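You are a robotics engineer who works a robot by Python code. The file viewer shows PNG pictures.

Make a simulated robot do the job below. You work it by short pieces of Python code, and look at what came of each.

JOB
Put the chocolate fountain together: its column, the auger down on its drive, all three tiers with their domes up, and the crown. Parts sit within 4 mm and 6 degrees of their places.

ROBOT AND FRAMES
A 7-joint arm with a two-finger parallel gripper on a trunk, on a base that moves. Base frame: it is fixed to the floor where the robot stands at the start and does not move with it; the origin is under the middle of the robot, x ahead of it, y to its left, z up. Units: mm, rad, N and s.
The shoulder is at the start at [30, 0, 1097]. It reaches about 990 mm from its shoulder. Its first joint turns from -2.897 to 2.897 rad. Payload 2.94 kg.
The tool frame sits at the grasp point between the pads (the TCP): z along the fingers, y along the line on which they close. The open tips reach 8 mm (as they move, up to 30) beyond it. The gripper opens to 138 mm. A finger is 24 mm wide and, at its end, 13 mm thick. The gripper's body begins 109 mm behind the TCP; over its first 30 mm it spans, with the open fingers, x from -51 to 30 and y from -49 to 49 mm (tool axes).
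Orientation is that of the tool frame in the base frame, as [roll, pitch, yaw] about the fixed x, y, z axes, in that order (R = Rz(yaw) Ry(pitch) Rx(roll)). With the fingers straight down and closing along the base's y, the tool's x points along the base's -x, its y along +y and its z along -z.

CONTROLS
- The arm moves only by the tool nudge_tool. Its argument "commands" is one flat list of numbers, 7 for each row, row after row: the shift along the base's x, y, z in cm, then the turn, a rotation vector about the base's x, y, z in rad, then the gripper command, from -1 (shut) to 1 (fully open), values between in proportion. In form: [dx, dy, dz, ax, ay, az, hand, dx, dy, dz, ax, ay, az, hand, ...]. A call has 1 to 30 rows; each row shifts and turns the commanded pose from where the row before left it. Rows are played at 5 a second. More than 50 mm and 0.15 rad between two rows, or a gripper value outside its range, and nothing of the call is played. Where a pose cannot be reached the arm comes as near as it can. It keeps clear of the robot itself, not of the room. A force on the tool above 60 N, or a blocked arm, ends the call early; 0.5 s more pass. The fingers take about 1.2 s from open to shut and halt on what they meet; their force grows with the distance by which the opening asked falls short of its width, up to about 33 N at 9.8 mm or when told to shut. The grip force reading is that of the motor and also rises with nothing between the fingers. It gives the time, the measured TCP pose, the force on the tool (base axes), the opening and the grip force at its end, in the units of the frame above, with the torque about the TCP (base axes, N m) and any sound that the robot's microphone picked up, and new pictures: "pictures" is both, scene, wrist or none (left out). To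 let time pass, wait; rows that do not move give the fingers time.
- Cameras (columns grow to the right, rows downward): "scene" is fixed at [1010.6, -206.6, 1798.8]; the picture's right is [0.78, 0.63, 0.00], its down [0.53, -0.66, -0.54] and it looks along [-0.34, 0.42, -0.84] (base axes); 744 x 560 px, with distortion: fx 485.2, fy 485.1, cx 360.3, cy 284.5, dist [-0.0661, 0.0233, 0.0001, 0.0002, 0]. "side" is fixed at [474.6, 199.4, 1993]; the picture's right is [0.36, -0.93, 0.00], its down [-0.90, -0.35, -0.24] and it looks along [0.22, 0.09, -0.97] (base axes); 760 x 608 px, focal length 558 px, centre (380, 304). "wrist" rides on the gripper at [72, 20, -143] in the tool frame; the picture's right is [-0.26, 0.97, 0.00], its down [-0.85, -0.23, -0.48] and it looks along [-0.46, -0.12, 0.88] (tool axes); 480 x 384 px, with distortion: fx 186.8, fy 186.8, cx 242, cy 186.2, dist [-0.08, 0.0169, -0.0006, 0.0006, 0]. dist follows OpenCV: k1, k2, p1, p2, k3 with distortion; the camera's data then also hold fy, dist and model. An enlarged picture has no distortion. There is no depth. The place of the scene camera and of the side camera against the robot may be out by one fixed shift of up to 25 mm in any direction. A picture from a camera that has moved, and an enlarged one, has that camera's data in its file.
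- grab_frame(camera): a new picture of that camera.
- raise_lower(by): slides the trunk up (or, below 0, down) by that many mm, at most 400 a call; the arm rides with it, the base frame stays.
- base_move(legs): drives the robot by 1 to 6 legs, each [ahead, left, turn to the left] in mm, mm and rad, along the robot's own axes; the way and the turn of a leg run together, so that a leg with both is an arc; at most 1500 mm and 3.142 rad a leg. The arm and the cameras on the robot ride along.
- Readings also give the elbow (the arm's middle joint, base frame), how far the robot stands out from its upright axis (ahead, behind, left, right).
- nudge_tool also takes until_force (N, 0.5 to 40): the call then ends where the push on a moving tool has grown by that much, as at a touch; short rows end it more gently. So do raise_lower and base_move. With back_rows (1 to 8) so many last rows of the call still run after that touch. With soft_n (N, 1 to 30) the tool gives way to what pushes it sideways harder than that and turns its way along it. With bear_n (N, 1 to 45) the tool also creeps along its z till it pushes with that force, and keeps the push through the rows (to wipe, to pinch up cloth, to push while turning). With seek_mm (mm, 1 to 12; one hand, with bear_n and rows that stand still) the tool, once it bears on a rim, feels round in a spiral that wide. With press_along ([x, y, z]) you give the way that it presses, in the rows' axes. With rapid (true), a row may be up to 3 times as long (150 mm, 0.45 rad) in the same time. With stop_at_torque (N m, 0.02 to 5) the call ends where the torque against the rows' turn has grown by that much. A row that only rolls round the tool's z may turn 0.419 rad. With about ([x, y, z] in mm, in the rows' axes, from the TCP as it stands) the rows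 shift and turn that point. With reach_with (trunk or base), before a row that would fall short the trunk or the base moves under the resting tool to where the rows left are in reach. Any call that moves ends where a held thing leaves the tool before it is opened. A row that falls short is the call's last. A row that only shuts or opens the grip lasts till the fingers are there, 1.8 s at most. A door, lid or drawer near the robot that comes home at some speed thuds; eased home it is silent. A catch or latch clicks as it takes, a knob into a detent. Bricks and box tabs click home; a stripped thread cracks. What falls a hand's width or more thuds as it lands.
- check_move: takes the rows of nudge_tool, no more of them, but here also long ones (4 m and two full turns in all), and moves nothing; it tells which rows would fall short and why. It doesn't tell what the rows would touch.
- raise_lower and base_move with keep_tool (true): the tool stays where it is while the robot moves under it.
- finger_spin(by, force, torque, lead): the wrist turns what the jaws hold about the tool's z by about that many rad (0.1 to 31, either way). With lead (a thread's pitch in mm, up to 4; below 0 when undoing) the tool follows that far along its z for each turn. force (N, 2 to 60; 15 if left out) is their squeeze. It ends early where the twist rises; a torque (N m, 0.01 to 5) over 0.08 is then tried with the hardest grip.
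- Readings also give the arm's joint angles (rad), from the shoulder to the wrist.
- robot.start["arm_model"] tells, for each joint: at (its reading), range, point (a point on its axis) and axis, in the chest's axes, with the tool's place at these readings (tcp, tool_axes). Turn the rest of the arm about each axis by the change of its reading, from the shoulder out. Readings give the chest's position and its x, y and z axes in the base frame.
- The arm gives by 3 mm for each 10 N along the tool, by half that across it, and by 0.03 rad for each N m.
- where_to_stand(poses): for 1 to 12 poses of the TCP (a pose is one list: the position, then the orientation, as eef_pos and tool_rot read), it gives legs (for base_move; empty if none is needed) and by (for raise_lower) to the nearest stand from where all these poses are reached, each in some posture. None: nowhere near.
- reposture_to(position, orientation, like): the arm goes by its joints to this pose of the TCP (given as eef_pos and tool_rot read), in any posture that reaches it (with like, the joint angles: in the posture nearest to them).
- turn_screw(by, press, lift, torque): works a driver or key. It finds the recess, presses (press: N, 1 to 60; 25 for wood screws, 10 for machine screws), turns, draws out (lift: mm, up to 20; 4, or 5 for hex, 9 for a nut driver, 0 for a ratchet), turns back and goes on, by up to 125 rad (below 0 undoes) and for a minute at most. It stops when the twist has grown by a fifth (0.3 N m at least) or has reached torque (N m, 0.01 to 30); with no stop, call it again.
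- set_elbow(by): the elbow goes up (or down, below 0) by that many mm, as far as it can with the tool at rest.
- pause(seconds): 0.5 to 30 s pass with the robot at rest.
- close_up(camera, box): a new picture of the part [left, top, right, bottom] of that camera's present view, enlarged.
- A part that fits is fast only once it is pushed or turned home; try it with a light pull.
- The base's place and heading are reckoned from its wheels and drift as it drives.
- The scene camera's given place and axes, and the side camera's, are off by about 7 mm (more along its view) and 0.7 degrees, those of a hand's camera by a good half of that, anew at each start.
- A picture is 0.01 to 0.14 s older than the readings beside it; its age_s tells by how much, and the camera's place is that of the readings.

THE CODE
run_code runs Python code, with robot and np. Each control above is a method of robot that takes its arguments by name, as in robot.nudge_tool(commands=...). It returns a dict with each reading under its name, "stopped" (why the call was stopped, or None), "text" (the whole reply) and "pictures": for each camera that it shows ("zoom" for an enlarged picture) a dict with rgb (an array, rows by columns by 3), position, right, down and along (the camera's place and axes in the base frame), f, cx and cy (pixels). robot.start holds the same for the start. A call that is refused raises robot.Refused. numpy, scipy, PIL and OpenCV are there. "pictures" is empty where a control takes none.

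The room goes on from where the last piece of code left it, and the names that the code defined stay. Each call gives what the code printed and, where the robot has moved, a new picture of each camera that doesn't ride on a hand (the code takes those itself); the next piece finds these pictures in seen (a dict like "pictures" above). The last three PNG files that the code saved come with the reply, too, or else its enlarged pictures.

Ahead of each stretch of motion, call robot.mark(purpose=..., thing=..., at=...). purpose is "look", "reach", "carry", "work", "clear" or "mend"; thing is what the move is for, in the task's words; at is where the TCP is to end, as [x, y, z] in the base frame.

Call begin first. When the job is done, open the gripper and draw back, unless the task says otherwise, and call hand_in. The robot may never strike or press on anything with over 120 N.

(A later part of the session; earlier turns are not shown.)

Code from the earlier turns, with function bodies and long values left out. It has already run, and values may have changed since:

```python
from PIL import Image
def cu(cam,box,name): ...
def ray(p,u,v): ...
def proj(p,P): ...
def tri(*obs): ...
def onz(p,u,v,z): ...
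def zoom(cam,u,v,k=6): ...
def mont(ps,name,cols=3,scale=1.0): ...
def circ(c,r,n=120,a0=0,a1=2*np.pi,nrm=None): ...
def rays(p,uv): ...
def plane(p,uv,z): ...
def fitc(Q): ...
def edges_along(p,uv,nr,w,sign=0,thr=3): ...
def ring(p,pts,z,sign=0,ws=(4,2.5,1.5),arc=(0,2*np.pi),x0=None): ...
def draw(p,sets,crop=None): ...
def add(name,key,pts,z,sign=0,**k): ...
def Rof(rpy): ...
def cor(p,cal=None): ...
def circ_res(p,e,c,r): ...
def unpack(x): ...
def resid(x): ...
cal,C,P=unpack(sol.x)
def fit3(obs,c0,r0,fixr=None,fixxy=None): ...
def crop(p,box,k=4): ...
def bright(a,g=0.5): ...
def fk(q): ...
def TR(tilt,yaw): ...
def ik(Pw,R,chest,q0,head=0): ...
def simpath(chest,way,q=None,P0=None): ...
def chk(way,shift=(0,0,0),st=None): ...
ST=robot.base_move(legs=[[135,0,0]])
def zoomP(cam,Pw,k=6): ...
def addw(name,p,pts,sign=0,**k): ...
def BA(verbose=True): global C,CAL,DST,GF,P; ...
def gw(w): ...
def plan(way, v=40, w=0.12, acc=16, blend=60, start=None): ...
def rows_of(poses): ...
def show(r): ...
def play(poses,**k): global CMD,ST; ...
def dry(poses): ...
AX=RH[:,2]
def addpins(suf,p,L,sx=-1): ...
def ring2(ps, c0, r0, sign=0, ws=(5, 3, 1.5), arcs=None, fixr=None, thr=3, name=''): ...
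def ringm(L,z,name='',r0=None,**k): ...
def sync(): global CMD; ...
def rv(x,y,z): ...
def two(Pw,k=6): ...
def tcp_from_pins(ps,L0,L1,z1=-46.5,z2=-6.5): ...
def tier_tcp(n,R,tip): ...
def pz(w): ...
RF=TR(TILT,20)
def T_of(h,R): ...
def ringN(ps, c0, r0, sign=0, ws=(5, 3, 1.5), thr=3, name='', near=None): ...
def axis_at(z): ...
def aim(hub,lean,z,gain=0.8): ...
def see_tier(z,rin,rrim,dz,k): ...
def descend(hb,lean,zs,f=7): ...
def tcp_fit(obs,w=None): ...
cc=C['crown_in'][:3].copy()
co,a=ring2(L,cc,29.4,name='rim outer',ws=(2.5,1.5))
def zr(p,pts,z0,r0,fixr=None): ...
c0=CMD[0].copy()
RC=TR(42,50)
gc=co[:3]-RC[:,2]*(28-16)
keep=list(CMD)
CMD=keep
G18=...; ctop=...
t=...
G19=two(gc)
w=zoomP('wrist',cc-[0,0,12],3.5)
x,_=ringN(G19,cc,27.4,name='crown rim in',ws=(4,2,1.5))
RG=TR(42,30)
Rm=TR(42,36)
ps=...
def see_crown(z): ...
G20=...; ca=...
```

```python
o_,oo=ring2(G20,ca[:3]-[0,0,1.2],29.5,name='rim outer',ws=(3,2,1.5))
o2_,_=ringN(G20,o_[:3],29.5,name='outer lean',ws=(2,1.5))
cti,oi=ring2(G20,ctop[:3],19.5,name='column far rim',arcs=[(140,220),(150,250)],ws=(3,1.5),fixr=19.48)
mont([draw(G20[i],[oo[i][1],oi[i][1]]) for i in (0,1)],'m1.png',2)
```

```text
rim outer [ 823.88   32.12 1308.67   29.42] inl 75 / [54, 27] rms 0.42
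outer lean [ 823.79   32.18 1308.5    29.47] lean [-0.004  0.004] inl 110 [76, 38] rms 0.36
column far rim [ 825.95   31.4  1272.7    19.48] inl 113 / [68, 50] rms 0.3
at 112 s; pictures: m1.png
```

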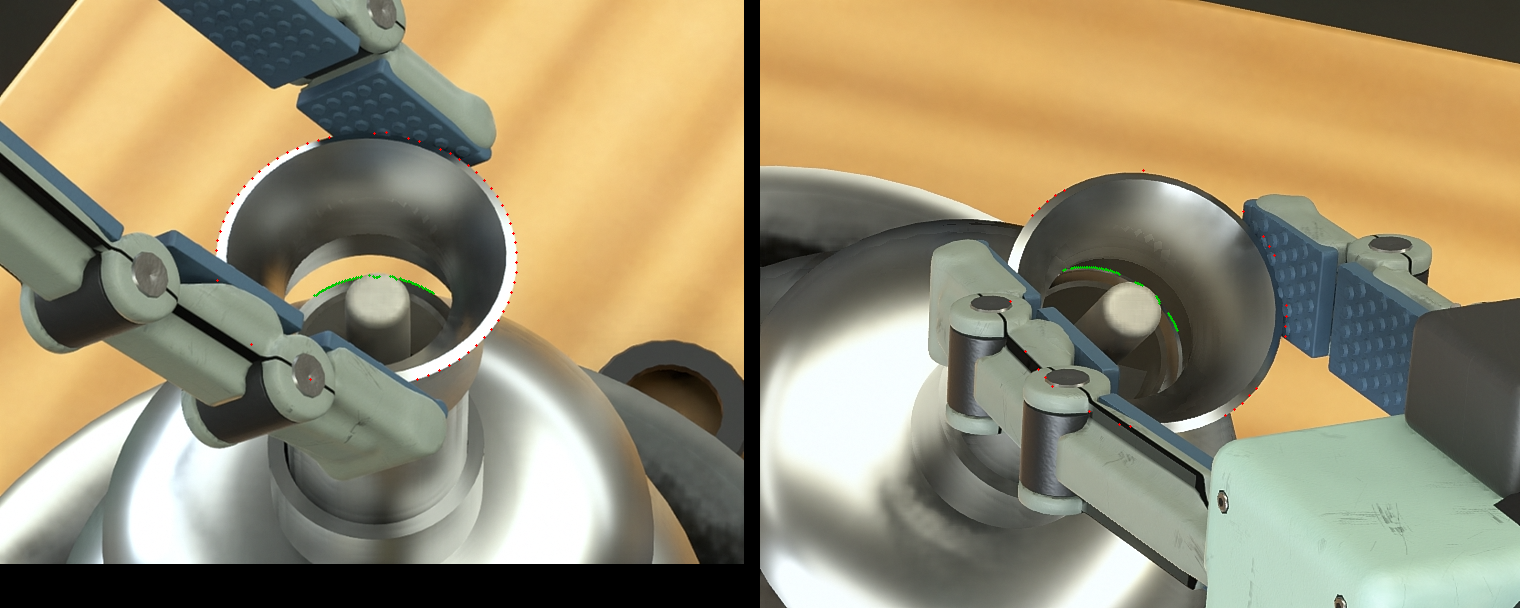

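```python
hq=np.r_[ctop[:2]+0.8*(np.array([823.95,32.1])-ctop[:2]),1309.8]
descend(hq,np.array([-0.003,0]),[1308.5,1307,1305.5,1304.2,1303,1301.6,1300,1298,1296,1294.3,1293,1292,1291,1290.2,1289.4,1288.7,1288],f=5)
G21,ca,cb,wc2=see_crown(ST['eef_pos'][2]-7.9)
```

```text
t 116.3 stop stopped in row 17: the force on the tool changed by as much as was asked; the commanded pose now lies on the row's line, as far along as the tool got pos [818.8, 28.6, 1300.6] err [-1.1  1.4  5.2] [-3.  -4.1  4.9] F [0.3, 0.2, 0.5] T [-0.02, 0.0, 0.01] grip 57.5 18.5 q [0.005, 0.36, -0.185, 1.084, -2.59, -1.147, 2.37] chest [135.9, -0.1, 1097.3]
    {"joints allow a turn about the tool's z of": [0.698, -5.411], 'stopped in row 17': "the force on the tool changed by as much as was asked; the commanded pose now lies on the row's line, as far along as the tool got"}
t: 116.3
eef_pos: [818.8, 28.6, 1300.6]
tool_rot: [-3.137, 0.733, -2.61]
wrist_force: [0.3, 0.2, 0.5]
torque: [-0.02, 0.0, 0.01]
grip_width: 57.5
grip_force: 18.5
joint angles: [0.005, 0.36, -0.185, 1.084, -2.59, -1.147, 2.37]
elbow: [323.7, -6.1, 1422.0]
joints allow a turn about the tool's z of: [0.698, -5.411]
trunk travel left (down, up): [-317.0, 136.0]
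robot x, y, heading: [135.7, 0.9, 0.005
rim in [ 826.24   31.61 1291.08   27.42] inl 114 / [59, 56] rms 0.35
rim lean [ 826.26   31.6  1291.08   27.41] lean [-0.002 -0.004] inl 175 [89, 89] rms 0.35
at 116 s; pictures: scene, side, m1.png
```

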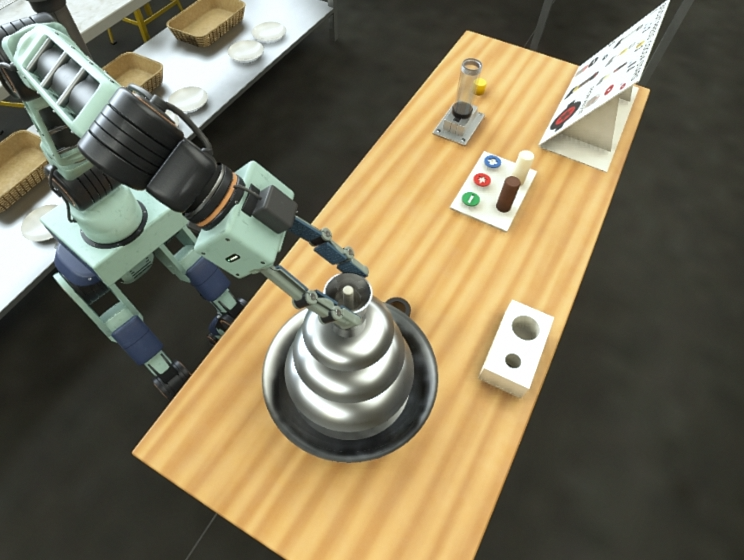

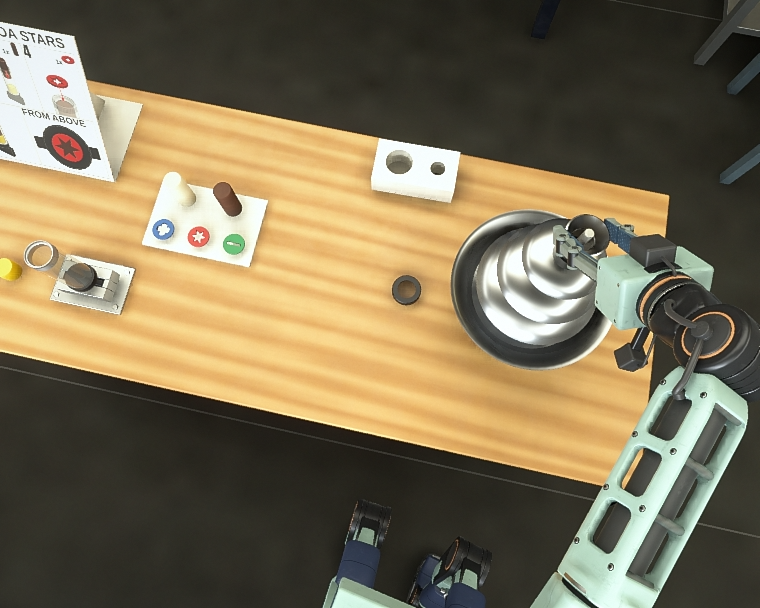

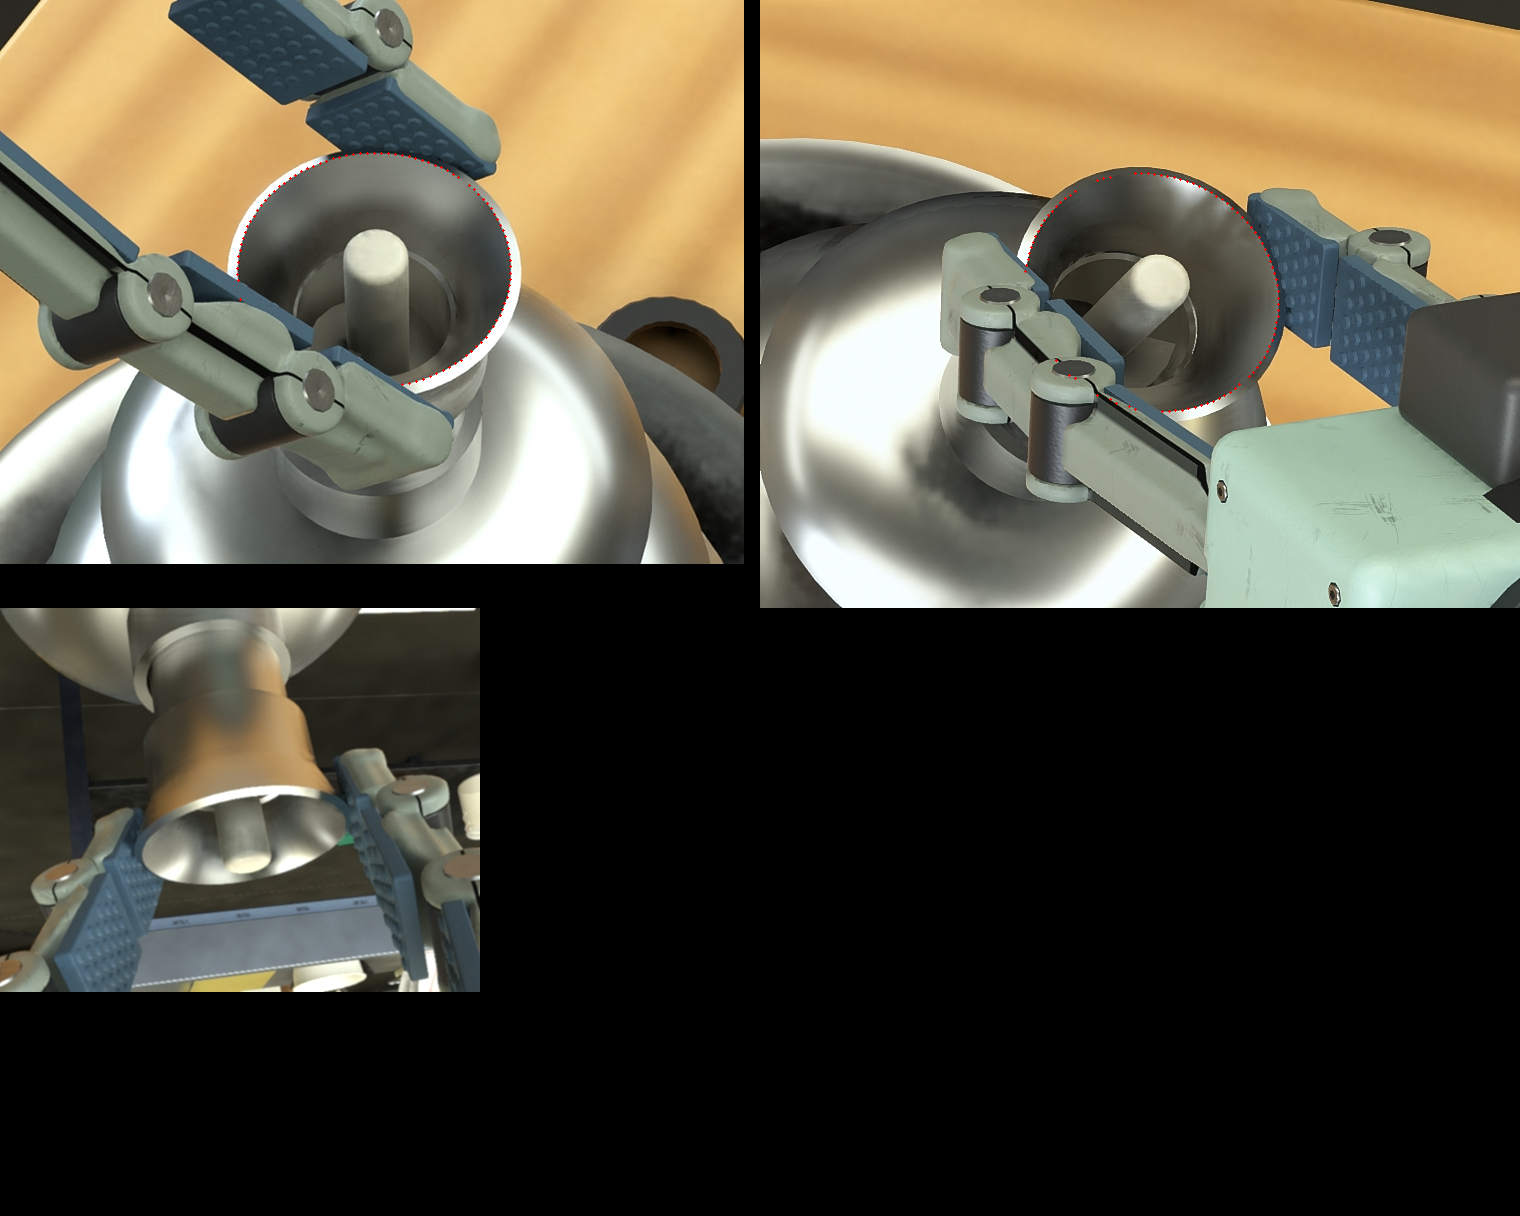

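```python
sync();c0=CMD[0].copy();hz=np.array([np.cos(np.radians(30)),np.sin(np.radians(30)),0])
end=c0-hz*170+[0,0,65]
robot.mark(purpose='clear',thing='crown',at=end.round().tolist())
play([(c0,CMD[1],gw(84))])
ps=plan([(c0-RG[:,2]*60,None,gw(96),30),(end,None,1.0)],v=30,acc=10)
if dry(ps):play(ps)
GE=two([*ctop[:2],1270]);AE=two([*ctop[:2],1110],2.9)
a,o=ringN(GE,[826,31.7,1291],27.4,name='crown',ws=(3,2,1.5))
os=[]
for n,z,r in [('large',1053.6,104.8),('mid',1125,83.8),('small',1196,62.9),('basin',1033,145.7)]:
    xx,oo=ringN(AE,[825.5,31.7,z],r,name=n,near=95,ws=(3,2,1.5));os.append(oo)
print(C['basin'])
mont(GE+[draw(AE[i],[o[i][1] for o in os]) for i in (0,1)],'m1.png',2)
w=robot.grab_frame(camera='wrist')['pictures']['wrist'];Image.fromarray(w['rgb'][::-1,::-1]).resize((960,768),Image.LANCZOS).save('m2.png')
```

```text
t 117.0 stop None pos [818.8, 28.6, 1300.6] err [0. 0. 0.] [ 0. -0. -2.] F [-1.5, -0.9, 0.1] T [0.0, -0.02, 0.02] grip 84.2 0.0 q [0.005, 0.358, -0.183, 1.084, -2.59, -1.147, 2.37] chest [136.0, -0.1, 1097.4]
    {'mean force': [-0.12, 0.2, 0.18], "joints allow a turn about the tool's z of": [0.698, -5.411]}
10 rows: every row is in reach
t 119.4 stop None pos [671.3, -58.1, 1363.1] err [-0.3 -1.7 -2.5] [-3.8  3.6 -8.3] F [-0.3, 0.1, 0.3] T [-0.03, 0.05, 0.02] grip 136.4 0.0 q [0.129, 0.026, -0.281, 1.326, -2.555, -1.34, 2.206] chest [135.8, -0.1, 1097.4]
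    {"joints allow a turn about the tool's z of": [0.698, -5.061]}
crown [ 826.2    31.65 1291.     27.41] lean [-0.003 -0.002] inl 236 [118, 118] rms 0.31
large [ 825.21   31.58 1053.72  104.84] lean [-0.004  0.002] inl 232 [116, 116] rms 0.18
mid [ 825.03   31.85 1124.82   83.77] lean [-0.006 -0.001] inl 218 [110, 109] rms 0.19
small [ 825.8    31.06 1195.93   62.8 ] lean [-0.007  0.   ] inl 221 [117, 105] rms 0.2
basin [ 826.11   32.07 1033.57  145.68] lean [-0.008  0.013] inl 185 [81, 104] rms 0.25
[ 826.103   32.228 1033.113  145.749]
at 119 s; pictures: scene, side, m1.png, m2.png
```

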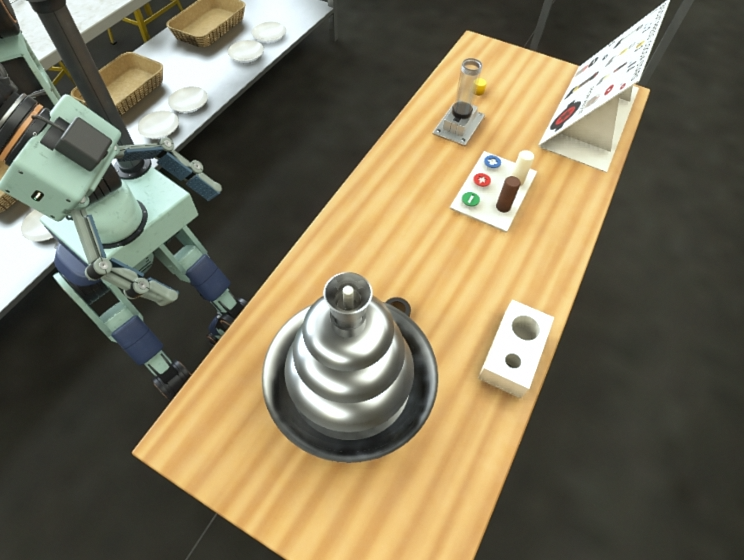

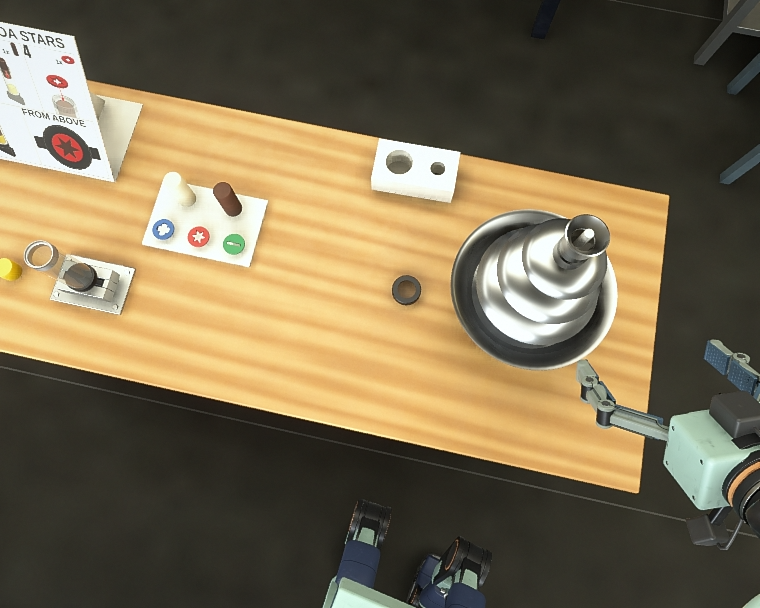

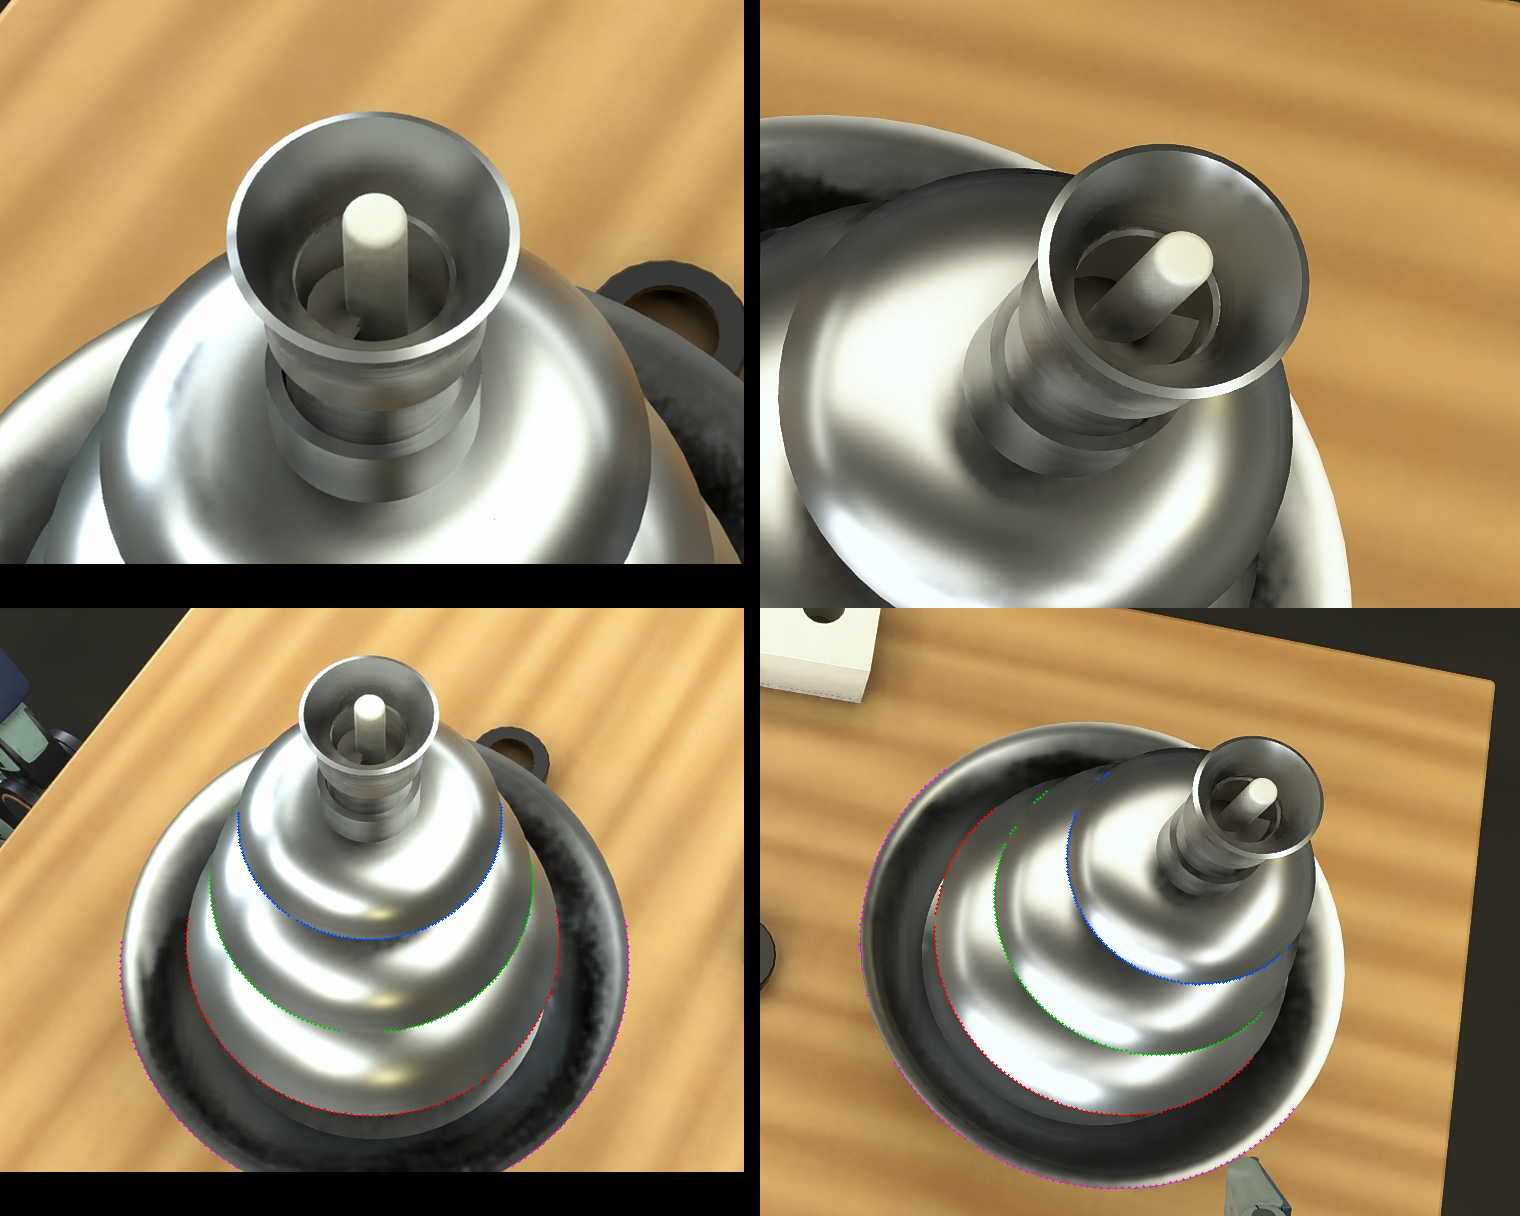

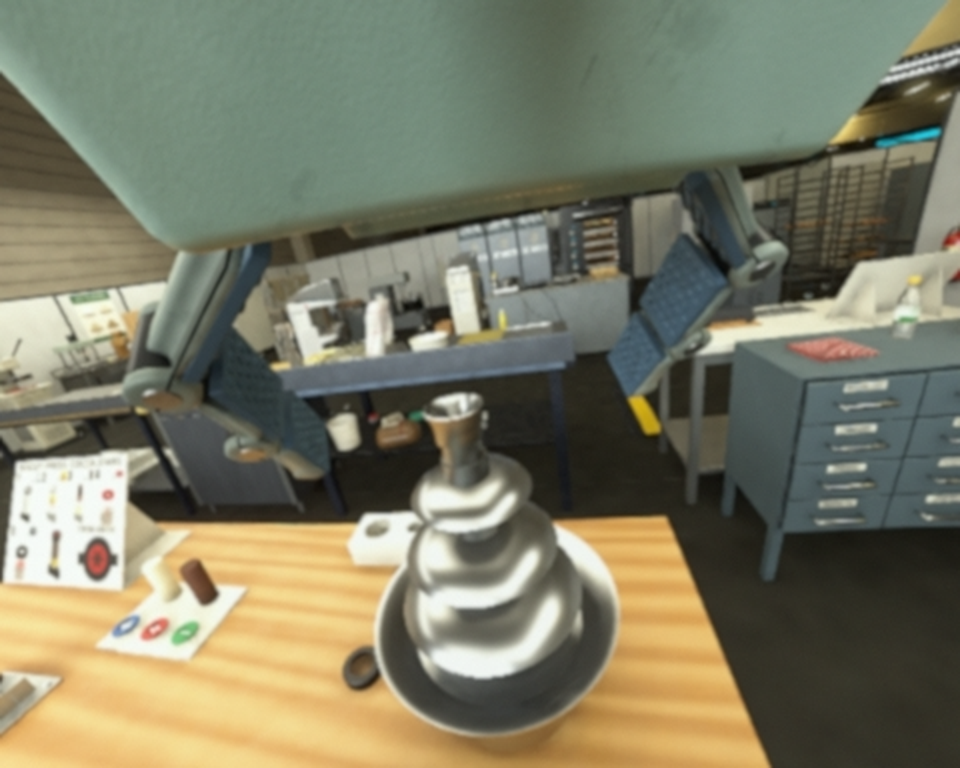

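```python
print('auger top',tri((cor(GE[0]),375,220),(cor(GE[1]),425,257)))
a=robot.start['pictures']['side']['rgb'].astype(float);b=robot.grab_frame(camera='side')['pictures']['side']['rgb'].astype(float)
b*=np.median(a[420:470,480:560])/np.median(b[420:470,480:560])
d=np.clip(abs(a-b)*3,0,255).astype(np.uint8)
card=zoom('wrist',480-33,384-260,5)
mont([d,card['rgb'][::-1,::-1].copy()],'m1.png',2)
```

```text
auger top (array([ 826.8,   31.6, 1296.2]), [0.0, 0.0])
at 119 s; pictures: m1.png
```

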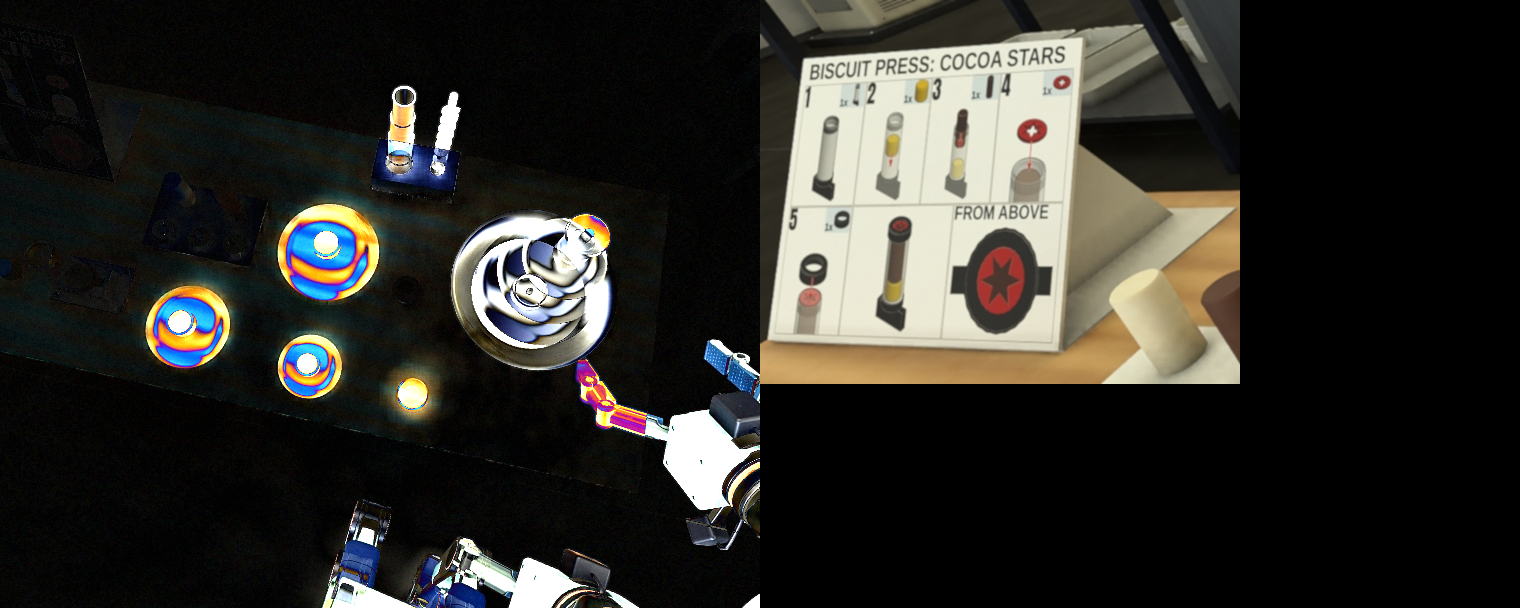

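Request:
hand_in()

```text
Handed in.
```

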